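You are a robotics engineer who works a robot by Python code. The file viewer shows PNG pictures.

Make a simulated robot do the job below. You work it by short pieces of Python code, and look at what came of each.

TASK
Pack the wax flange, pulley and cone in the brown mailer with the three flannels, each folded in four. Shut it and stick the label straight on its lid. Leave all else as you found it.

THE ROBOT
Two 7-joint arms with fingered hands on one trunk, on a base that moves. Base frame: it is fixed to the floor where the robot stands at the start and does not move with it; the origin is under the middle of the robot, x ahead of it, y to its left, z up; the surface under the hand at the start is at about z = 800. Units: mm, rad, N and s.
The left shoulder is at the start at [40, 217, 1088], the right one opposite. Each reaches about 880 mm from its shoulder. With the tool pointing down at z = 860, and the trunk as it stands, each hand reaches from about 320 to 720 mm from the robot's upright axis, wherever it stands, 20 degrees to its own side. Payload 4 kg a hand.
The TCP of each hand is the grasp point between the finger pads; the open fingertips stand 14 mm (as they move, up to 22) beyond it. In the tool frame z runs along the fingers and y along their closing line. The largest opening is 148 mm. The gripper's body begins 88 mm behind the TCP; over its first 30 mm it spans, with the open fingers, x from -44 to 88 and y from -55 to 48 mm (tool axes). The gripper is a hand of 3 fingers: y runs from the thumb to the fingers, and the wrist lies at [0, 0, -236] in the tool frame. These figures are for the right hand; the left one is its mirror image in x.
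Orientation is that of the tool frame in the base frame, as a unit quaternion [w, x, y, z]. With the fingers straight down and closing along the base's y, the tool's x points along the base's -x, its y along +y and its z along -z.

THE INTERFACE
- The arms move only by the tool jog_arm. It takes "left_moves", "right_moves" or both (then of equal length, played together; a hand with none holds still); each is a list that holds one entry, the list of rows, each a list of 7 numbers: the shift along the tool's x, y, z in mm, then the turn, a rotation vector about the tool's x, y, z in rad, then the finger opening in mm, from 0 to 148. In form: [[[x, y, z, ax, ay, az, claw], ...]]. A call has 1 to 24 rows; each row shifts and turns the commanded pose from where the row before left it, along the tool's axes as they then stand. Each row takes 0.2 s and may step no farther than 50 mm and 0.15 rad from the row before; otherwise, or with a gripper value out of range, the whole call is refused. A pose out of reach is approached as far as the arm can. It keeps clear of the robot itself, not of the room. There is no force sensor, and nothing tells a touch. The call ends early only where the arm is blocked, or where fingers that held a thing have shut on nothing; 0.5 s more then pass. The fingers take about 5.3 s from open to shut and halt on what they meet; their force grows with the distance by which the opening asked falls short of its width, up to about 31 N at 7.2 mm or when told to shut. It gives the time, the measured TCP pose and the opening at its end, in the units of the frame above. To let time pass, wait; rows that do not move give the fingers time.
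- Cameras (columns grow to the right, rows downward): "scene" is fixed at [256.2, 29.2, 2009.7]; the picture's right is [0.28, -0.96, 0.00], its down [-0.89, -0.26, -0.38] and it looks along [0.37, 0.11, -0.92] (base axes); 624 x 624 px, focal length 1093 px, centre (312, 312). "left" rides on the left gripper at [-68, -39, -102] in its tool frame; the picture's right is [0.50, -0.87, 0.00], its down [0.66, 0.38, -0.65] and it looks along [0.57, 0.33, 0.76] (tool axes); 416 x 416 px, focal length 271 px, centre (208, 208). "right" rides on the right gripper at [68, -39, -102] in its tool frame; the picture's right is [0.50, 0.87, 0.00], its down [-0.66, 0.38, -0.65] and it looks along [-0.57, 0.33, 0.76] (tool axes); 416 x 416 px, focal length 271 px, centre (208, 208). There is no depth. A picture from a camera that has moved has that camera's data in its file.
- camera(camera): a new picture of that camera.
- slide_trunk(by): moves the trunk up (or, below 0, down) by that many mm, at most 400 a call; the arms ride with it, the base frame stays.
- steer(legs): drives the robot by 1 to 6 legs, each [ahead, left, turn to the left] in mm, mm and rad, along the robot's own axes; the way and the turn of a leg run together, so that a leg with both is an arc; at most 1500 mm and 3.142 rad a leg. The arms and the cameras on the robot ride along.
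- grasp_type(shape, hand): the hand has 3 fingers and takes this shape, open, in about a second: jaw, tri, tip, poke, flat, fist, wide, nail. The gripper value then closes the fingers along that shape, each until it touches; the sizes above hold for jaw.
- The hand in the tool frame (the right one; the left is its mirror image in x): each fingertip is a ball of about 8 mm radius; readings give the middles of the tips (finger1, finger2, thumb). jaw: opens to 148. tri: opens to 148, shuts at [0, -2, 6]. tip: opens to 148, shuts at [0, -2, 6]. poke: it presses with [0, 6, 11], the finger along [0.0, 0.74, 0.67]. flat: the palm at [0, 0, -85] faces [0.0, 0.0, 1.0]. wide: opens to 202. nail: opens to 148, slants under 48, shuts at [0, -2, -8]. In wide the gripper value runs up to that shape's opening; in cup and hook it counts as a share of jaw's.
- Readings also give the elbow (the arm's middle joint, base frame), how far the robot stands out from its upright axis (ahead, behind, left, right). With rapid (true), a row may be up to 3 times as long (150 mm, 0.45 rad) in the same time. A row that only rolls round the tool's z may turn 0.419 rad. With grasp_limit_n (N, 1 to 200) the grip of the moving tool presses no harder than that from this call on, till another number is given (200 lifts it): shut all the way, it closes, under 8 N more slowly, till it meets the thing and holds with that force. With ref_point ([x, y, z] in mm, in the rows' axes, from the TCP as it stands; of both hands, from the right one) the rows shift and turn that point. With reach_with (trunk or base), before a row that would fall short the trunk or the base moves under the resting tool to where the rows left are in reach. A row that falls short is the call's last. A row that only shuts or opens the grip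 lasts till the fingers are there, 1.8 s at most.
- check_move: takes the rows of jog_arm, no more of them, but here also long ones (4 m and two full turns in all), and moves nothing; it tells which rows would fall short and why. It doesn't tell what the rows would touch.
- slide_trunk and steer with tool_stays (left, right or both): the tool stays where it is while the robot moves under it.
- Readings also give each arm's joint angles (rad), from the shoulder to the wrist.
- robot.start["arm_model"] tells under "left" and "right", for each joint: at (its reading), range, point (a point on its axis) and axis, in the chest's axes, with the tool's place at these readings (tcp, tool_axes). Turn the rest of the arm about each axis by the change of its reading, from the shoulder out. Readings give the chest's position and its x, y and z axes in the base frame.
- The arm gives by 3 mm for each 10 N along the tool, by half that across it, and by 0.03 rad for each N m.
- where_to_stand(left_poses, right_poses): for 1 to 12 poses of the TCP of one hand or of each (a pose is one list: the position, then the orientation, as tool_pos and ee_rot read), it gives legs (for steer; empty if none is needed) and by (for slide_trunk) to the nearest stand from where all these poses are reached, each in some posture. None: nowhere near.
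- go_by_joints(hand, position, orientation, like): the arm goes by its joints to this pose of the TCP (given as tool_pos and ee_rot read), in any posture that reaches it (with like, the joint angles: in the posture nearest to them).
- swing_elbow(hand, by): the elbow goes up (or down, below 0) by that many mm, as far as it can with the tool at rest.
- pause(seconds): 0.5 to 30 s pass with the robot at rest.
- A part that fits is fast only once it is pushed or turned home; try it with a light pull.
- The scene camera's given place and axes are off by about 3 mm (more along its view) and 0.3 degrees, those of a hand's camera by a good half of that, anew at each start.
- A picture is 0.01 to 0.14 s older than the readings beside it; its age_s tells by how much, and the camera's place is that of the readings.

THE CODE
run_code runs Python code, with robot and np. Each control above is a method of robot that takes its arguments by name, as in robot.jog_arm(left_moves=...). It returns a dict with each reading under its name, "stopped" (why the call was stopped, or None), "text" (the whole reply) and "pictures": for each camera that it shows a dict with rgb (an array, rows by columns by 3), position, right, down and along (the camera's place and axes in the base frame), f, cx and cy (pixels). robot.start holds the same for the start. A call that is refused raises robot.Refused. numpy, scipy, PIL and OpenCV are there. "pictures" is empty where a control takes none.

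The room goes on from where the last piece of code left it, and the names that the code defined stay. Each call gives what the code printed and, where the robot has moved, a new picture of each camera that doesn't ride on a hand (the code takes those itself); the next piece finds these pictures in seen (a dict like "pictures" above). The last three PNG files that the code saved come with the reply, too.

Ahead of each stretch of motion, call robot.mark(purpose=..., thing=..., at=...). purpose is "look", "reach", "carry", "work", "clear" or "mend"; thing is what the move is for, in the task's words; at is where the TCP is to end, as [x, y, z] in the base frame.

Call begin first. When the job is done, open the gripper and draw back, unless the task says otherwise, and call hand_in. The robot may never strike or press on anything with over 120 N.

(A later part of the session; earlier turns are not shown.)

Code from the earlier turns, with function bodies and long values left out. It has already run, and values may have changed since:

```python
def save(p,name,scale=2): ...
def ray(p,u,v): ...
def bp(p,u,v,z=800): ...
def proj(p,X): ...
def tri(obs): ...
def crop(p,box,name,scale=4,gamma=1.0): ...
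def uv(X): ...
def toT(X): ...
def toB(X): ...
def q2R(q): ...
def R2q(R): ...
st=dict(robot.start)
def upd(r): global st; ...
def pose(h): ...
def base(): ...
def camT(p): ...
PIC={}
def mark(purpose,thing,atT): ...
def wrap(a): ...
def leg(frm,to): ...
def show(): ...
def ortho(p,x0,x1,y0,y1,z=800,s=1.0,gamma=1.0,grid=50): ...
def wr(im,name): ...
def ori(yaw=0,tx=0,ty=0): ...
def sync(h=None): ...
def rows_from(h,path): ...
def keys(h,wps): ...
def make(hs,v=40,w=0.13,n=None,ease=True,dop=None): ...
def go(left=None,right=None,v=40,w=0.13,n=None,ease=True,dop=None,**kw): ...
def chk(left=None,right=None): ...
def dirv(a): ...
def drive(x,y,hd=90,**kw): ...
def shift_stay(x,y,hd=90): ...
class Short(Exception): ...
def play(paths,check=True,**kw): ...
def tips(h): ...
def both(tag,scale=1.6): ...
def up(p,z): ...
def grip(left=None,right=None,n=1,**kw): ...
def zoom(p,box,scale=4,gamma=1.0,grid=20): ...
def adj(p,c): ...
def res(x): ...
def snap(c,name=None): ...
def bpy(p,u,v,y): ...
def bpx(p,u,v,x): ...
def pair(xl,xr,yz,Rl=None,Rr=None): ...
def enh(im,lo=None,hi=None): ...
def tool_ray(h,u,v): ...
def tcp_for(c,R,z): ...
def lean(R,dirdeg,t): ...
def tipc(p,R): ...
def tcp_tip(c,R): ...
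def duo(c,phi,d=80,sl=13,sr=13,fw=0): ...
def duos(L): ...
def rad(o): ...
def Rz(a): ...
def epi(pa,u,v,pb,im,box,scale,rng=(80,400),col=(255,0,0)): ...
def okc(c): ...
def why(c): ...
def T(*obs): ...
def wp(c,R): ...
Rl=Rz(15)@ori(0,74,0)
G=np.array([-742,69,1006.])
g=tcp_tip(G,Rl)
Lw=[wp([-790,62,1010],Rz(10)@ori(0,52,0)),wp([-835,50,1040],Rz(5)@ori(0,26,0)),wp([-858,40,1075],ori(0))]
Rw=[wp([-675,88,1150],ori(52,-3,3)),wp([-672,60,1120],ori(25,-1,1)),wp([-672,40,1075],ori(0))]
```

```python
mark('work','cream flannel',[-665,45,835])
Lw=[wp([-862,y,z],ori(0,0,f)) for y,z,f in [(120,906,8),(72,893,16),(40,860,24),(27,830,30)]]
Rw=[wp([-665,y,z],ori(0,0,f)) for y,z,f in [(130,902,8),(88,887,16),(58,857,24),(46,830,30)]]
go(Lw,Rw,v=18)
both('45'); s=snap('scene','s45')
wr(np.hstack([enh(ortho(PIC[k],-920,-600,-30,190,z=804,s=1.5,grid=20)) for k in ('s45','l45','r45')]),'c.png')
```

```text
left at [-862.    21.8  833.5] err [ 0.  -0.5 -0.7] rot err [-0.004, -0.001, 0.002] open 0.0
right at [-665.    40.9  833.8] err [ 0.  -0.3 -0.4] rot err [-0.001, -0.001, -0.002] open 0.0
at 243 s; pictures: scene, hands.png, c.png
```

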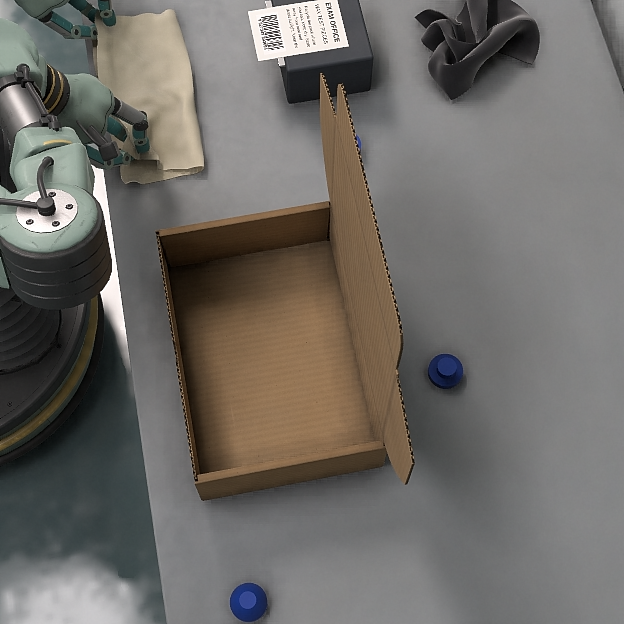

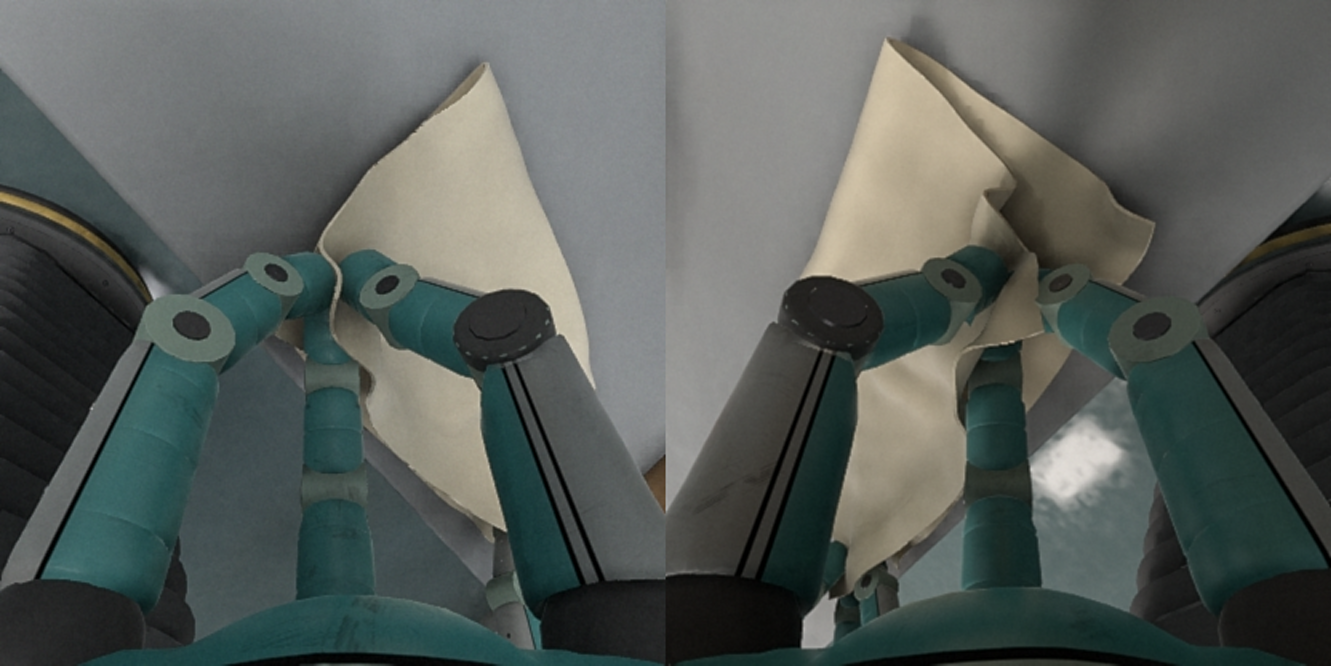

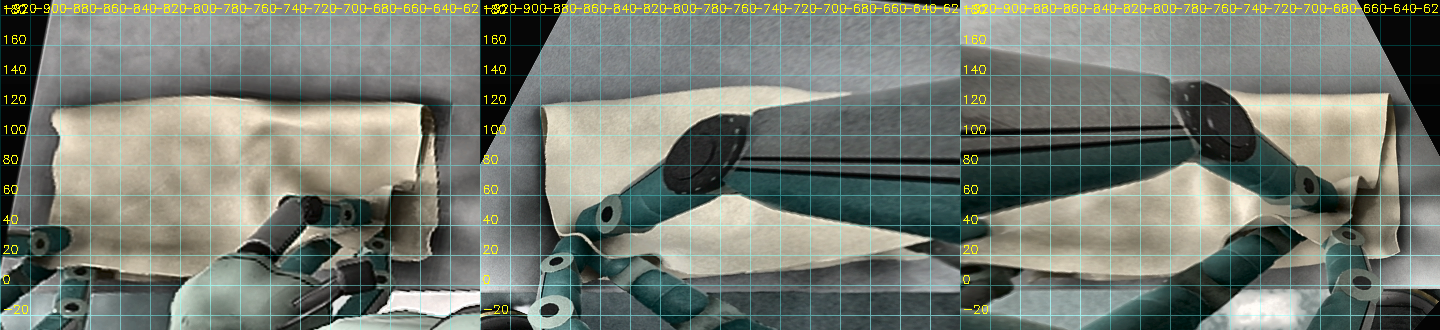

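```python
mark('work','cream flannel',[-657,36,820])
go([wp([-862,21,817],ori(0,0,34))],[wp([-657,38,817],ori(0,0,34))],v=6)
mark('clear','cream flannel',[-620,70,940])
grip(26,26)
go([wp([-866,2,838],ori(0,0,32))+(30,),([-890,30,900],ori(-10,0,15),40),([-880,90,935],ori(-30,0,0),50)],[wp([-652,18,838],ori(0,0,32))+(30,),([-630,30,900],ori(0,0,15),40),([-625,75,940],ori(-15,0,0),60)],v=22)
both('46'); s=snap('scene','s46')
wr(np.hstack([enh(ortho(PIC[k],-920,-600,-30,190,z=805,s=2.2,grid=20)) for k in ('l46','r46')]),'c.png')
```

```text
left at [-861.9   16.2  820.6] err [ 0.1  0.2 -0.3] rot err [-0.006, -0.005, 0.003] open 0.0
right at [-657.1   32.7  820.7] err [-0.1 -0.2 -0.2] rot err [0.002, 0.001, -0.001] open 0.0
left at [-861.6   16.1  820.8] err [ 0.4  0.1 -0.1] rot err [-0.006, -0.005, 0.001] open 26.8
right at [-656.8   32.9  820.9] err [ 0.2 -0.1  0. ] rot err [-0.001, -0.001, -0.002] open 26.0
left hand would fall short: row 1 (row 1: joint 4, 5 at its end (1 is at the shoulder); short by 7.0 mm and 0.0 rad; another posture of the arm reaches the last pose; with reach_with the robot looks for a place from which the rows are in reach)
right hand would fall short: row 1 (row 1: joint 4, 5 at its end (1 is at the shoulder); short by 11.0 mm and 0.0 rad; another posture of the arm reaches the last pose; with reach_with the robot looks for a place from which the rows are in reach)
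left fingertips at the last pose, as now bent (base frame): [[1100.0, 504.0, 929.0], [1064.0, 505.0, 929.0], [1080.0, 473.0, 929.0]]
right fingertips at the last pose, as now bent (base frame): [[828.0, 398.0, 933.0], [863.0, 404.0, 934.0], [852.0, 370.0, 934.0]]
Traceback (most recent call last):
  File "code76", line 6, in <module>
    go([wp([-866,2,838],ori(0,0,32))+(30,),([-890,30,900],ori(-10,0,15),40),([-880,90,935],ori(-30,0,0),50)],[wp([-652,18,838],ori(0,0,32))+(30,),([-630,30,900],ori(0,0,15),40),([-625,75,940],ori(-15,0,0),60)],v=22)
    ~~^^^^^^^^^^^^^^^^^^^^^^^^^^^^^^^^^^^^^^^^^^^^^^^^^^^^^^^^^^^^^^^^^^^^^^^^^^^^^^^^^^^^^^^^^^^^^^^^^^^^^^^^^^^^^^^^^^^^^^^^^^^^^^^^^^^^^^^^^^^^^^^^^^^^^^^^^^^^^^^^^^^^^^^^^^^^^^^^^^^^^^^^^^^^^^^^^^^^^^^^^^^^^^^^^
  File "code7", line 60, in go
    return play(make(hs,v,w,n,ease,dop),**kw)
  File "code11", line 8, in play
    if 'every row is in reach' not in c: print(c['text']); raise Short('not moved')
                                                           ^^^^^^^^^^^^^^^^^^^^^^^^
Short: not moved
at 246 s; pictures: scene
```

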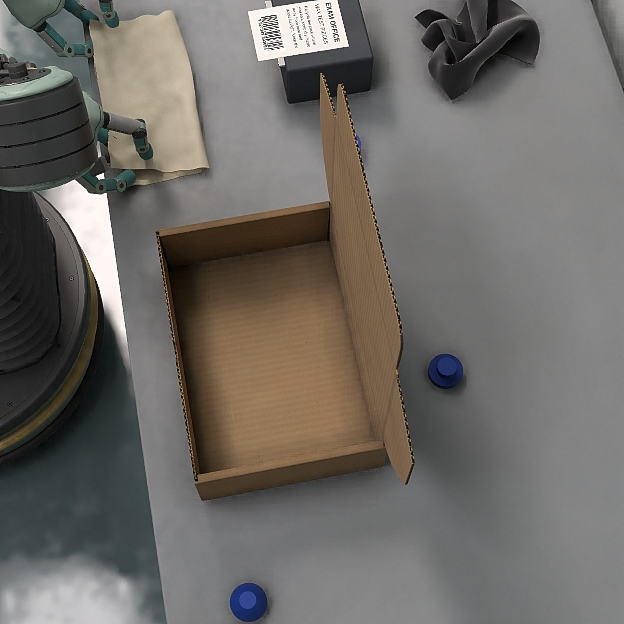

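```python
show(); print(tips('left'),tips('right')); both('46a')
```

```text
t 245.7 base [-787. -388.] 89.0 chest z 1087.9
left [-861.6   16.1  820.8] y [ 0.   -0.83 -0.55] z [ 0.    0.55 -0.83] open 26.8 jaw q [1.808, 0.262, -2.15, 2.489, -2.864, 1.791, 1.826] elb [-1069.     9.  1157.]
right [-656.8   32.9  820.9] y [-0.   -0.83 -0.56] z [ 0.    0.56 -0.83] open 26.0 jaw q [1.969, 0.328, -2.389, 2.501, -2.868, 1.494, 1.951] elb [-467.  -20. 1205.]
[[-879.45   10.31  809.04]
 [-844.16   10.65  810.01]
 [-861.46   37.49  827.7 ]] [[-638.02   26.63  810.32]
 [-674.92   28.67  811.13]
 [-656.48   53.58  827.82]]
at 246 s; pictures: hands.png
```

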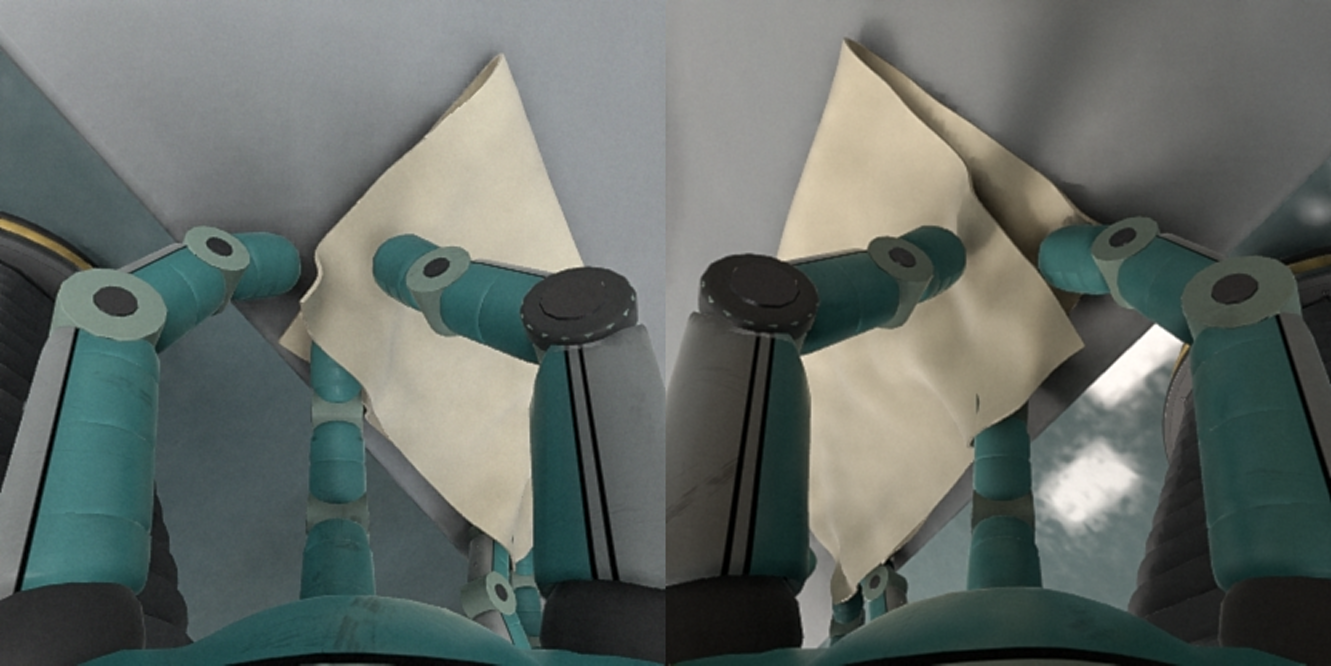

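```python
mark('clear','cream flannel',[-625,75,940])
go([wp([-865,2,820],ori(0,0,20)),wp([-872,-2,850],ori(-4,0,10))+(32,),([-880,90,935],ori(-30,0,0),50)],[wp([-653,10,820],ori(0,0,20)),wp([-645,4,850],ori(0,0,10))+(32,),([-625,75,940],ori(-15,0,0),60)],v=20,w=0.1)
both('46'); s=snap('scene','s46'); show()
wr(np.hstack([enh(ortho(PIC[k],-920,-600,-30,190,z=805,s=2.2,grid=20)) for k in ('l46','r46')]),'c.png')
```

```text
left at [-879.7   89.9  934.4] err [ 0.3 -0.1 -0.6] rot err [-0.003, -0.001, -0.001] open 49.6
right at [-625.1   74.7  939.8] err [-0.1 -0.3 -0.2] rot err [0.004, 0.005, 0.002] open 59.2
t 248.7 base [-787. -388.] 89.0 chest z 1087.9
left [-879.7   89.9  934.4] y [-0.5  -0.87  0.  ] z [ 0. -0. -1.] open 49.6 jaw q [2.002, 0.445, -1.915, 1.784, -1.7, 1.618, 0.241] elb [-1130.   -28.  1222.]
right [-625.1   74.7  939.8] y [-0.26 -0.97 -0.  ] z [-0.  0. -1.] open 59.2 jaw q [2.183, 0.536, -2.155, 1.881, -1.536, 1.431, 0.942] elb [-401.  -77. 1263.]
at 249 s; pictures: scene, hands.png, c.png
```

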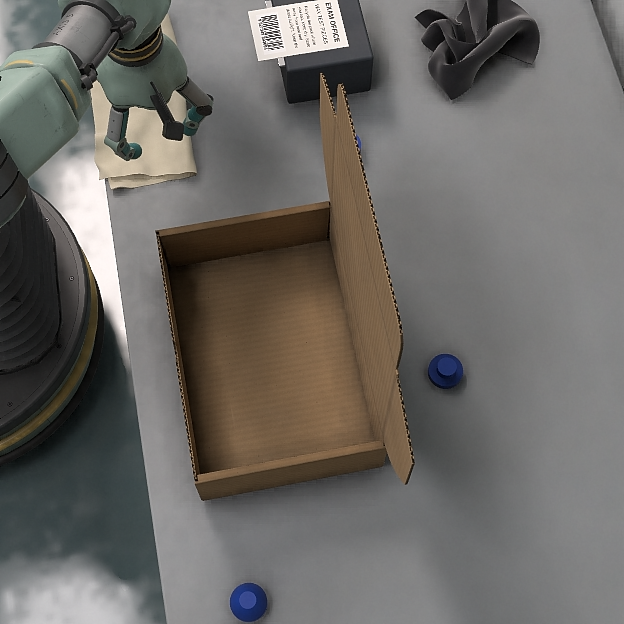

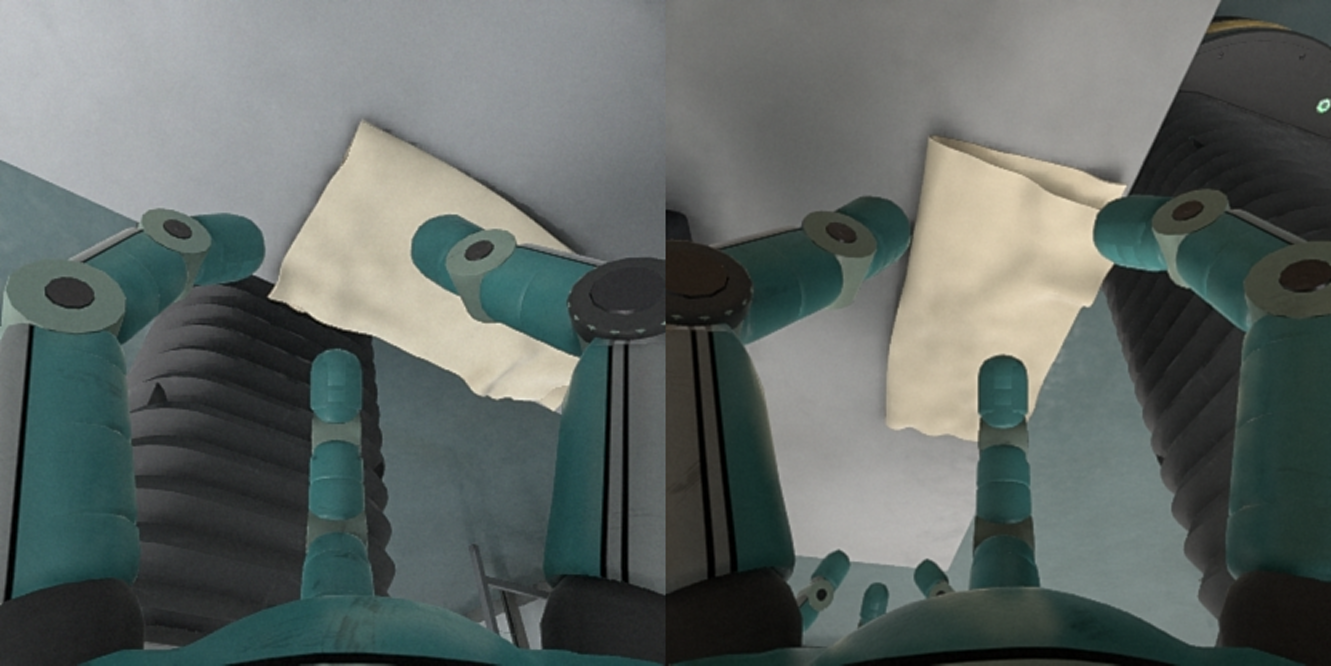

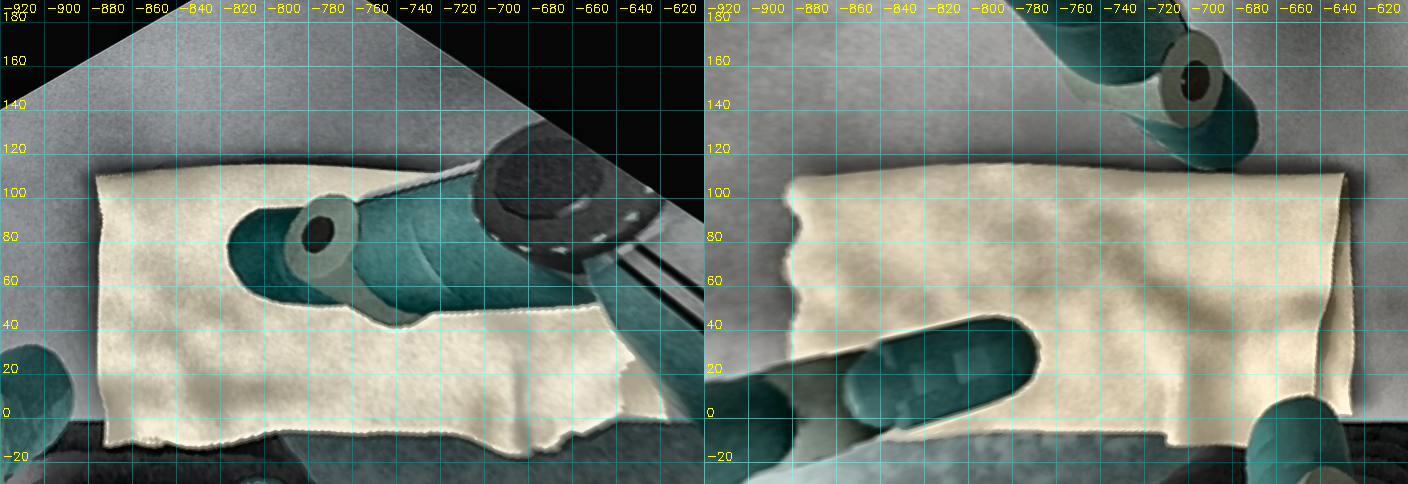

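```python
sync(); nn=dirv(90); e=dirv(0)
Rl=ori(90-210); Rr=ori(90-150)
f=tcp_for([-762,112,0],Rl,814.5); f2=f+36*nn
mark('reach','cream flannel',f)
go([([-810,105,890],ori(-80),46),(up(f,840),Rl,44),(f,)],[([-640,50,930],ori(-30),55),([-650,30,930],ori(-45,-10,5),50),(None,)],v=18)
mark('work','cream flannel',f2)
go([(f2,)],None,n=5)
l=snap('left','l47a')
grip(0,None,n=2); print(st['left_fingertips'])
cf=tipc(f2,Rl); Rl4=lean(Rl,270,20)
mark('reach','cream flannel',[-762,35,860])
go([wp(up(cf,818),Rl4),(None,)],[([-720,25,900],ori(-55,-4,2),48),([-762,35,860],Rr,48)],v=18)
both('47'); s=snap('scene','s47'); show()
wr(np.hstack([enh(ortho(PIC[k],-920,-600,-30,190,z=804,s=2.2,grid=20)) for k in ('r47','s47')]),'c.png')
wr(np.hstack([zoom(PIC[k],(100,60,320,260),3,0.8) for k in ('l47a','l47')]),'a.png')
```

```text
left at [-763.3  113.1  816.4] err [0.4 0.1 1.9] rot err [-0.002, 0.001, 0.001] open 43.2
right at [-650.5   31.5  930.2] err [-0.5  1.5  0.2] rot err [-0.003, -0.003, -0.006] open 50.2
left at [-763.3  149.3  816.3] err [0.4 0.3 1.8] rot err [-0.002, 0.001, 0.001] open 44.6
left at [-763.6  150.   816.5] err [0.1 1.  2. ] rot err [0.001, 0.002, 0.001] open 2.8
[[-6.5, 3.2, 6.6], [10.3, 5.4, 6.2], [-0.3, -9.1, 6.2]]
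left at [-759.3  148.3  827. ] err [ 4.4 -2.7  3.7] rot err [0.041, -0.011, 0.004] open 2.0
right at [-761.6   35.8  859.6] err [ 0.4  0.8 -0.4] rot err [-0.006, -0.006, -0.001] open 48.6
t 260.0 base [-787. -388.] 89.0 chest z 1088.2
left [-759.3  148.3  827. ] y [-0.87  0.47 -0.16] z [ 0.01 -0.3  -0.95] open 2.0 jaw q [1.677, -0.077, -2.042, 0.819, -1.492, 1.824, -1.873] elb [-944.   16. 1114.]
right [-761.6   35.8  859.6] y [-0.87 -0.5  -0.  ] z [ 0.01 -0.01 -1.  ] open 48.6 jaw q [1.993, 0.197, -2.091, 1.883, -1.606, 1.255, 2.175] elb [-520.  -15. 1224.]
at 260 s; pictures: scene, hands.png, c.png, a.png
```

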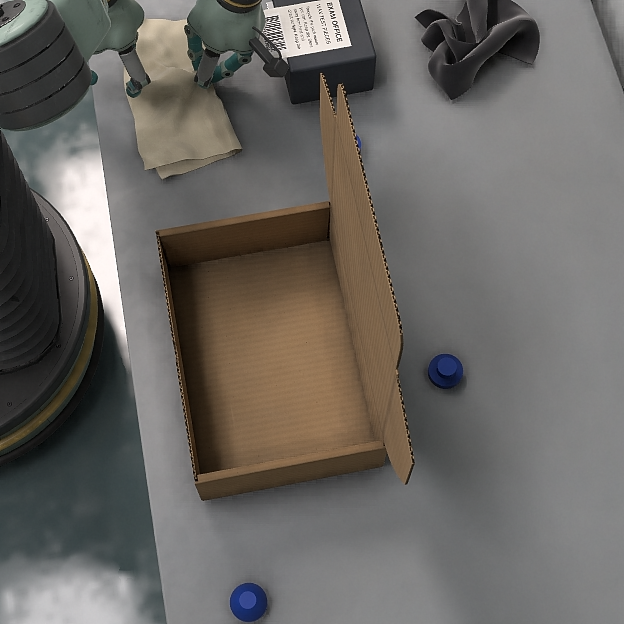

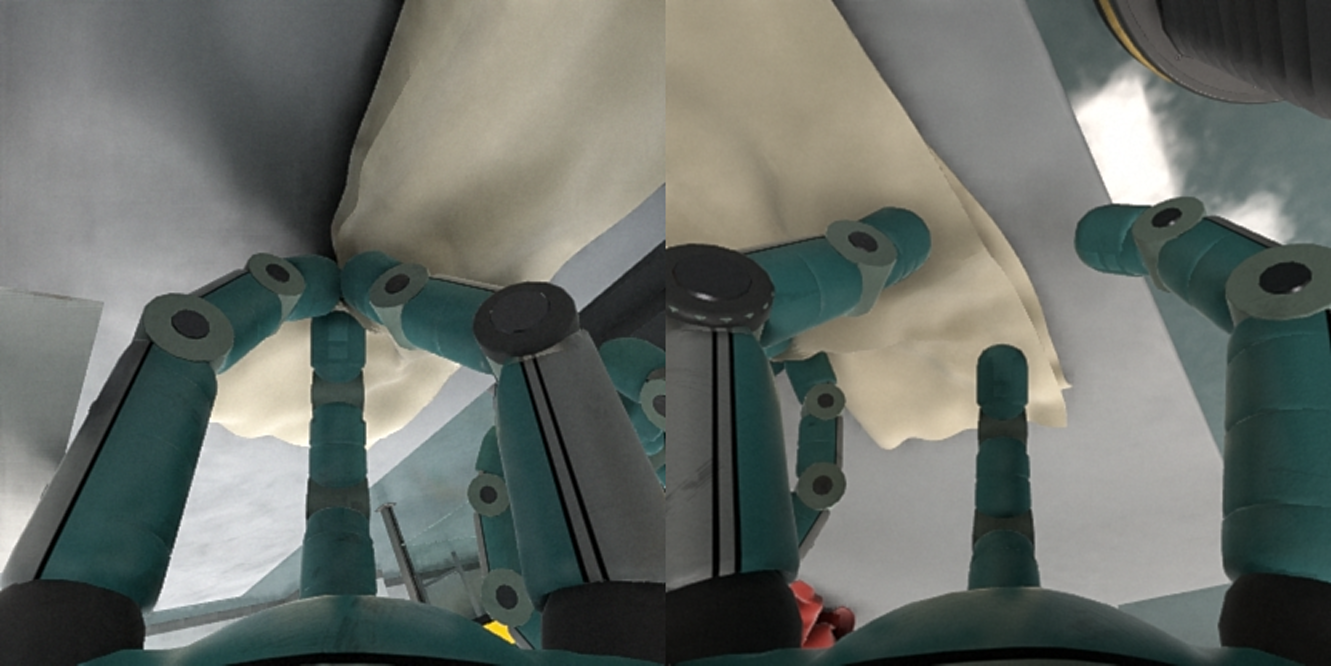

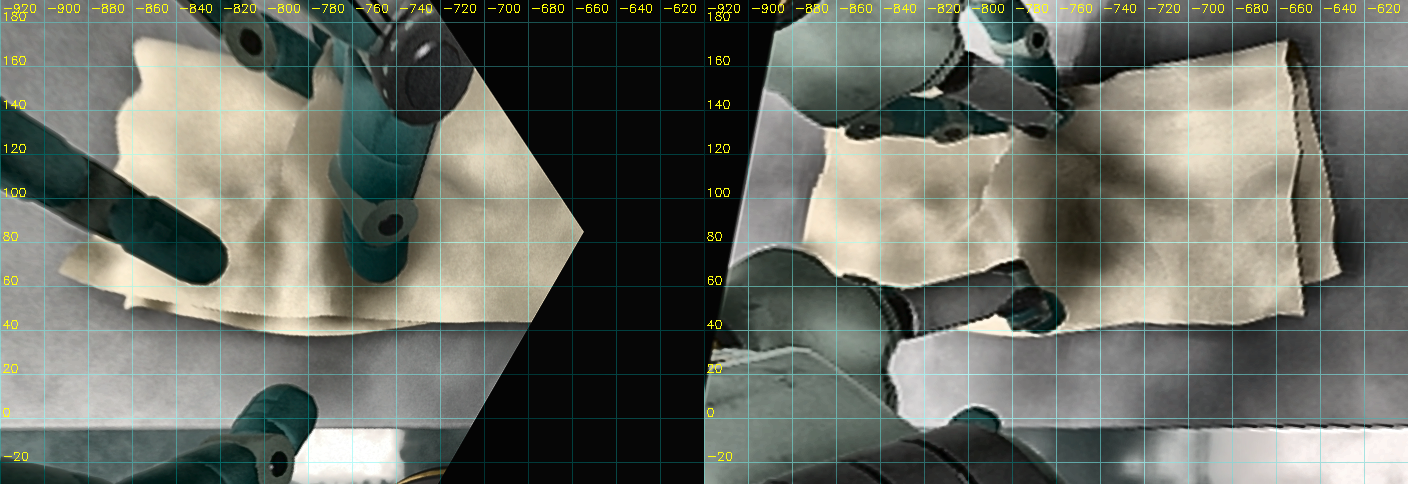

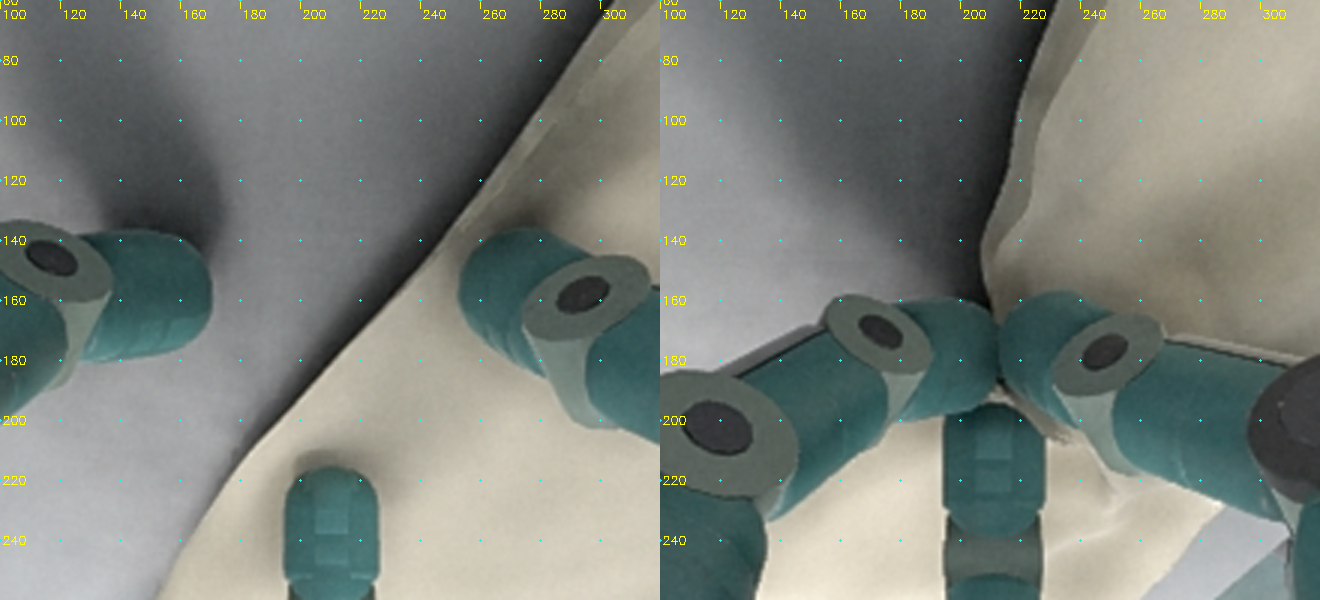

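```python
Rl4=lean(Rl,270,17); cf=cf-[0,16,0]
mark('mend','cream flannel',up(cf,832))
go([wp(up(cf,826),Rl4)],[([-762,22,862],)],v=7)
both('48'); s=snap('scene','s48')
wr(np.hstack([enh(ortho(PIC[k],-920,-600,-30,190,z=804,s=2.2,grid=20)) for k in ('r48','s48')]),'c.png')
wr(np.hstack([zoom(PIC[k],(230,0,400,120),4,0.9,10) for k in ('scene1','s48')]),'a.png')
```

```text
left at [-763.6  133.9  831.8] err [ 0.1 -0.9  0.4] rot err [-0.002, -0.001, -0.002] open 1.8
right at [-761.8   22.2  862.1] err [0.2 0.2 0.1] rot err [-0.006, -0.006, -0.001] open 48.6
at 262 s; pictures: scene, hands.png, c.png, a.png
```

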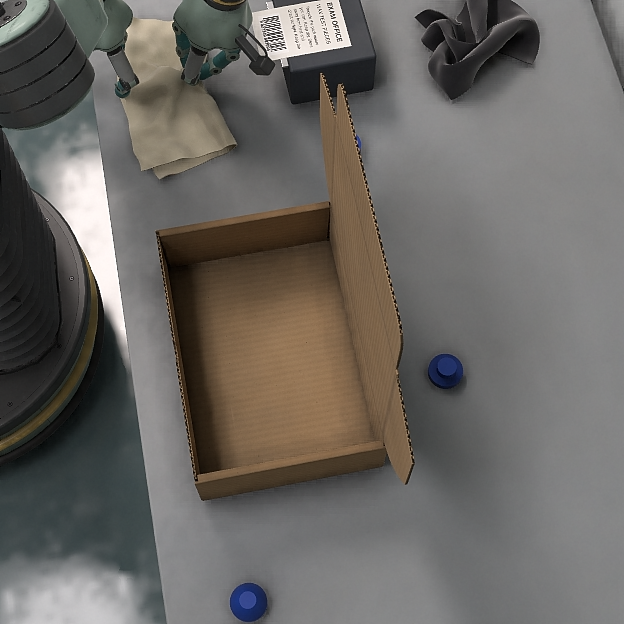

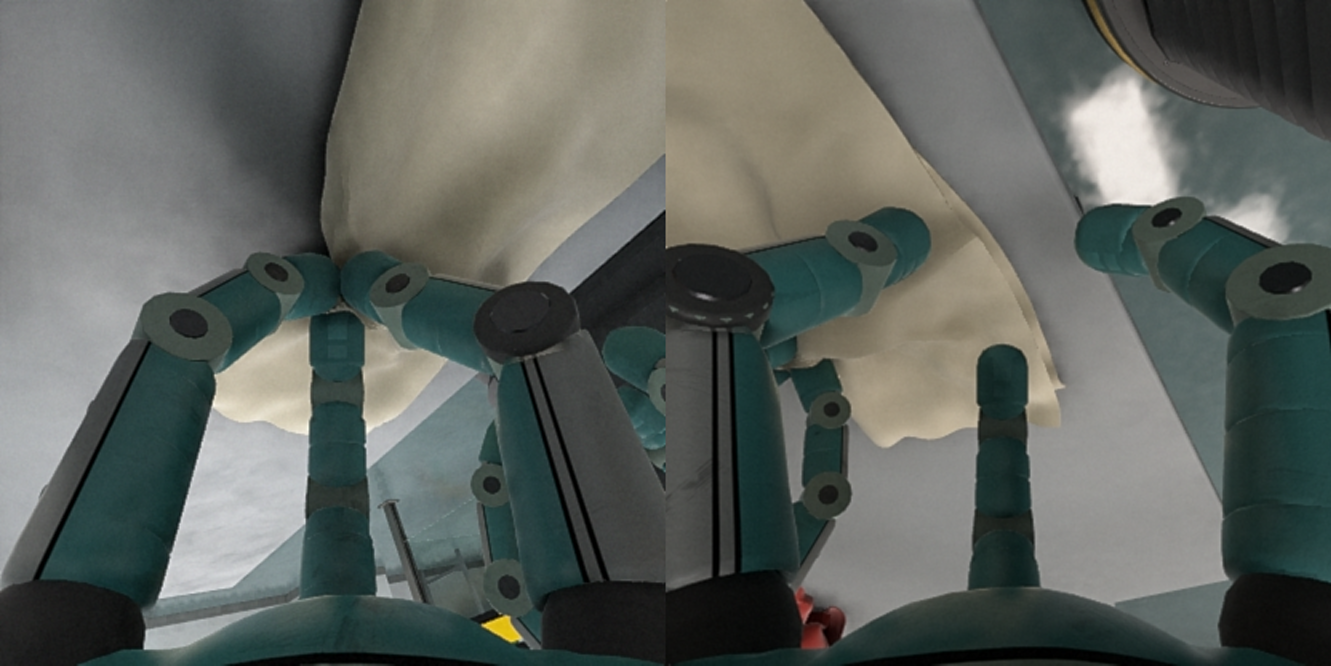

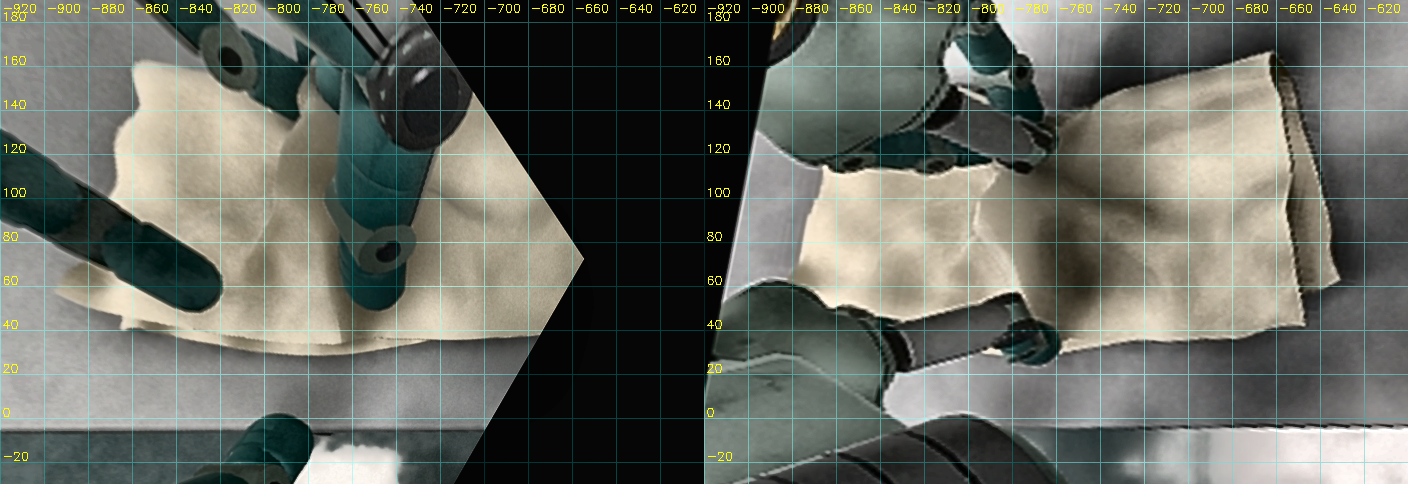

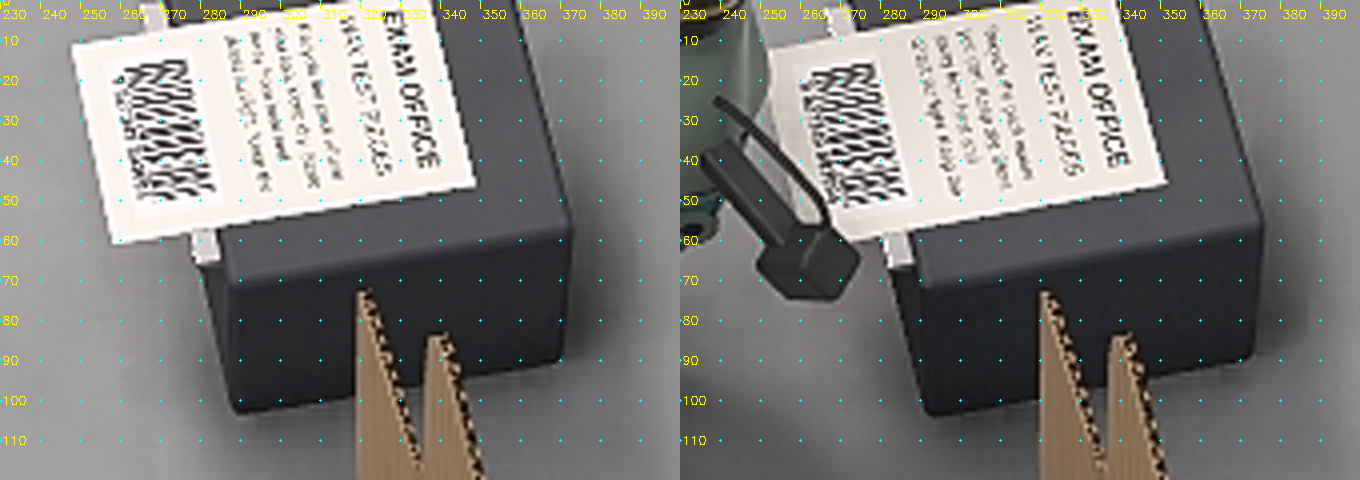

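```python
a=tcp_for([-763,36,0],Rr,813.5)
mark('reach','cream flannel',a)
go(None,[(up(a,835),Rr,48),(a,)],v=12)
mark('work','cream flannel',a)
grip(None,0,n=2); print(st['right_fingertips']); r=snap('right','r49a')
ca=tipc(a,Rr); print(ca,cf)
cm=(ca+cf)/2; ph=np.degrees(np.arctan2(*(cf-ca)[1::-1])); dd=np.linalg.norm((cf-ca)[:2]); print(dd)
mark('carry','cream flannel',up(ca,870))
go(**duos([duo(up(cm,862),ph,dd-2,10,12)]),v=10)
both('49'); s=snap('scene','s49'); wr(np.hstack([zoom(PIC['r49a'],(100,60,320,260),3,0.8),zoom(s,(60,0,300,200),3)]),'a.png')
```

```text
right at [-765.2   35.6  816.3] err [-0.4  0.6  2.8] rot err [0.0, -0.003, -0.001] open 48.8
right at [-765.9   35.2  815.8] err [-1.2  0.2  2.3] rot err [0.0, 0.0, 0.001] open 5.6
[[5.0, 0.2, 6.8], [-11.2, 3.2, 4.8], [0.0, -8.9, 3.9]]
[-763.    36.   807.5] [-762.   132.   808.5]
96.00520819205592
left at [-764.3  132.3  868. ] err [-0.6 -0.7  0.3] rot err [-0.003, 0.001, -0.003] open 2.0
right at [-765.2   35.3  867.8] err [-0.5  0.5  0.1] rot err [-0.005, -0.005, -0.005] open 5.4
at 268 s; pictures: scene, hands.png, a.png
```

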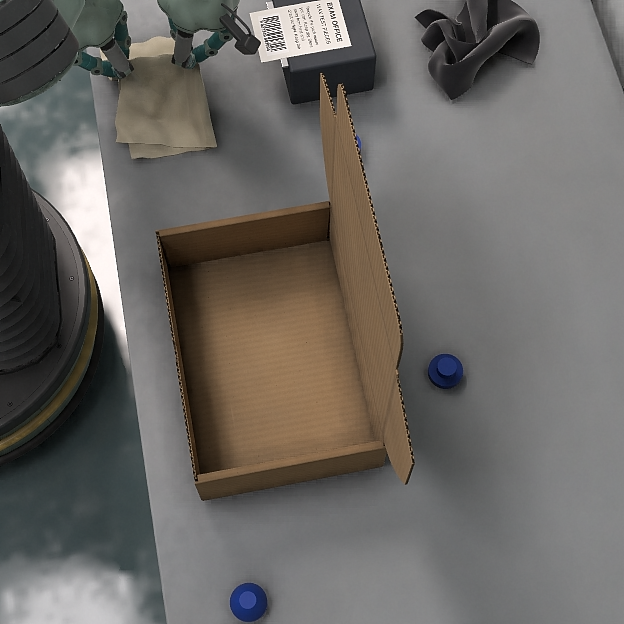

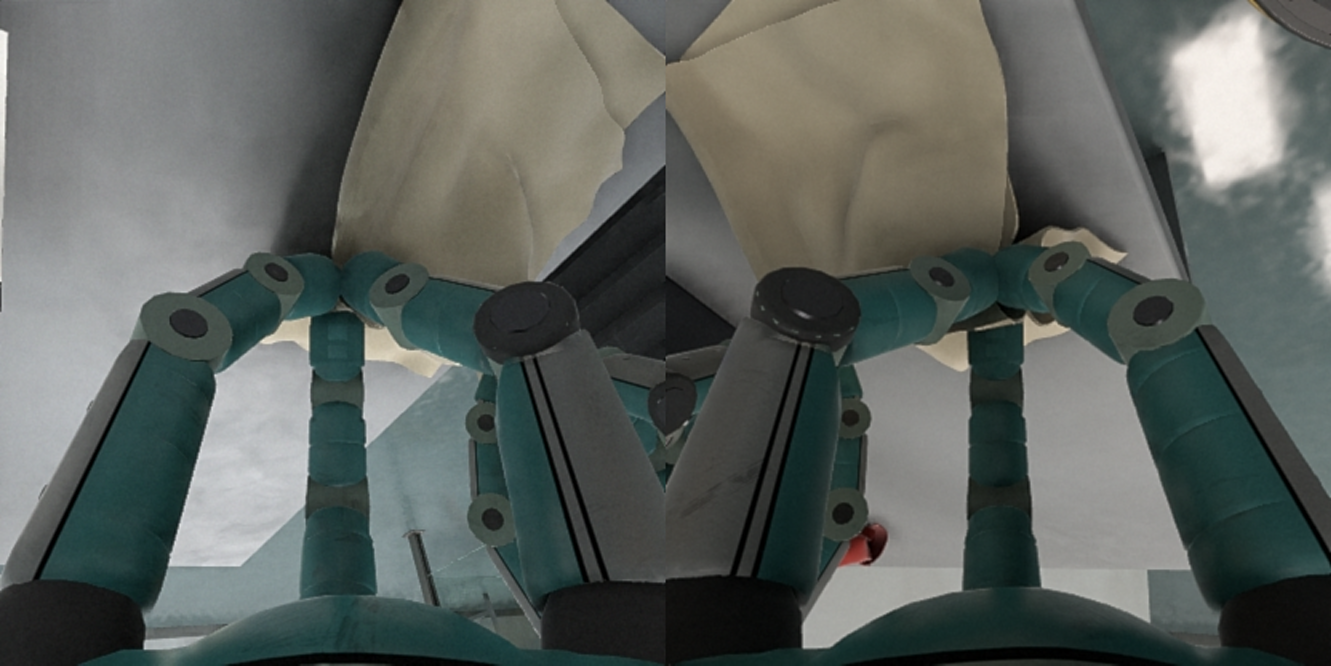

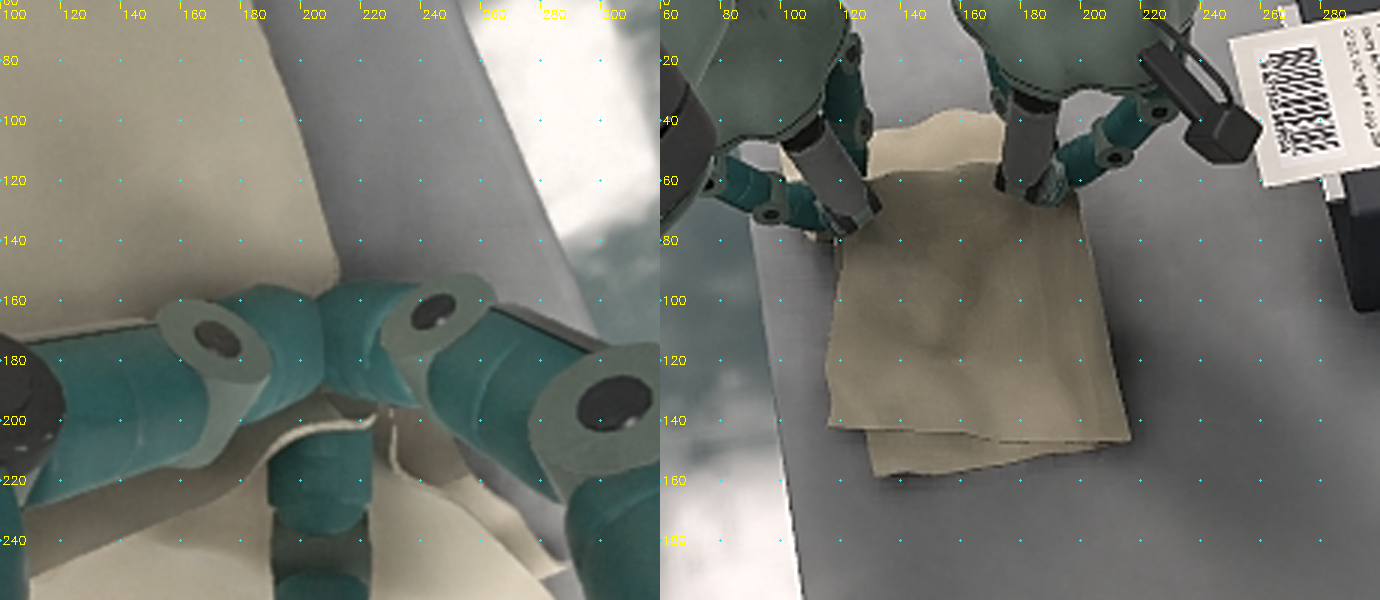

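```python
D=93
mark('carry','cream flannel',[-620,15,968])
go(**duos([duo(up(cm,925),ph+3,D,11,12),duo([-745,70,955],ph+35,D,12,12),duo([-665,15,962],180,D,12,12,fw=8)]),v=22)
print(st['left_fingertips'],st['right_fingertips'])
mark('carry','cream flannel',[-322,-10,968])
b=base(); drive(b[0]+296,b[1]-25,np.degrees(b[2])); show()
both('50'); s=snap('scene','s50')
```

```text
left at [-714.5   11.7  967.6] err [-0.7 -0.8  0.2] rot err [-0.004, -0.004, -0.001] open 2.0
right at [-616.6   12.7  967.2] err [-0.3  0.2 -0.2] rot err [-0.004, -0.005, -0.001] open 5.4
[[-5.7, 3.9, 7.0], [9.4, 4.4, 5.6], [0.3, -10.6, 5.7]] [[5.0, 0.7, 5.9], [-11.6, 3.6, 4.9], [0.0, -8.9, 3.9]]
t 275.1 base [-486. -412.] 88.5 chest z 1087.4
left [-414.8  -14.2  967.9] y [-0.49 -0.84 -0.23] z [ 0.21  0.14 -0.97] open 2.0 jaw q [2.093, 0.182, -1.792, 1.963, -1.67, 1.29, 0.845] elb [-736.  -49. 1264.]
right [-317.1  -13.9  967.5] y [ 0.48 -0.85 -0.22] z [-0.2   0.14 -0.97] open 5.4 jaw q [2.309, 0.796, -2.115, 2.229, -1.569, 1.25, 0.365] elb [ -26. -171. 1261.]
at 275 s; pictures: scene, hands.png
```

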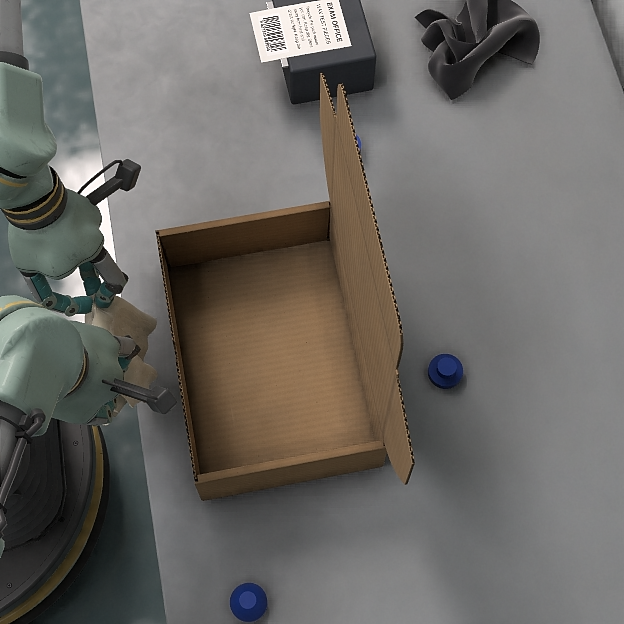

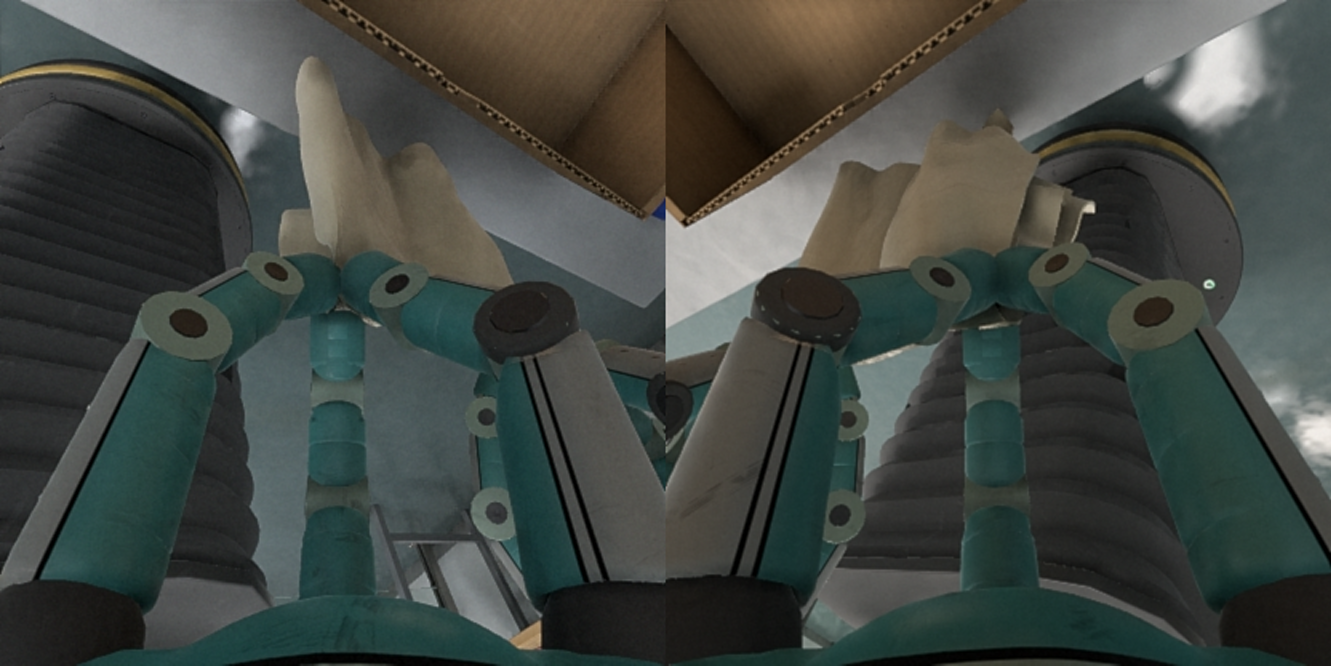

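```python
def into_box(xc,D,dz=0,yend=192):
    mark('carry','flannel',[xc+D/2,yend,826+dz])
    go(**duos([duo([xc,y,z],180,D,12,12,fw=f) for y,z,f in [(8,925,10),(70,915,12),(120,884+dz*0.3,13),(160,840+dz,14),(yend,821+dz,17)]]),v=16)
def let_go(xc,D,dz=0,yend=192):
    mark('clear','flannel',[xc+100,130,955])
    grip(24,24)
    d1=duo([xc,yend-6,860+dz],180,D+4,12,12,fw=16); d2=duo([xc,135,950],180,200,8,8,fw=8)
    go([d1['left']+(26,),d2['left']+(70,)],[d1['right']+(26,),d2['right']+(70,)],v=22)
into_box(-369,D); both('51a'); let_go(-369,D)
both('51'); s=snap('scene','s51'); wr(np.hstack([enh(ortho(PIC[k],-520,-220,40,270,z=808,s=2.3,grid=20)) for k in ('l51','r51')]),'c.png')
```

```text
left at [-417.6  189.8  825.8] err [ 0.1  1.1 -0.1] rot err [0.002, -0.002, -0.003] open 2.0
right at [-319.8  188.9  825.8] err [ 0.4  0.2 -0.1] rot err [-0.003, -0.004, 0.001] open 5.4
left at [-417.1  189.7  825.8] err [ 0.6  1.  -0.1] rot err [0.002, -0.002, -0.003] open 23.0
right at [-319.9  189.2  825.4] err [ 0.4  0.5 -0.5] rot err [-0.001, -0.004, 0.001] open 23.6
left at [-470.7  133.1  955.7] err [0.2 0.7 0.2] rot err [0.003, -0.0, 0.001] open 68.2
right at [-267.4  132.8  954.8] err [-0.2  0.3 -0.7] rot err [0.005, 0.003, -0.003] open 68.0
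at 283 s; pictures: scene, hands.png, c.png
```

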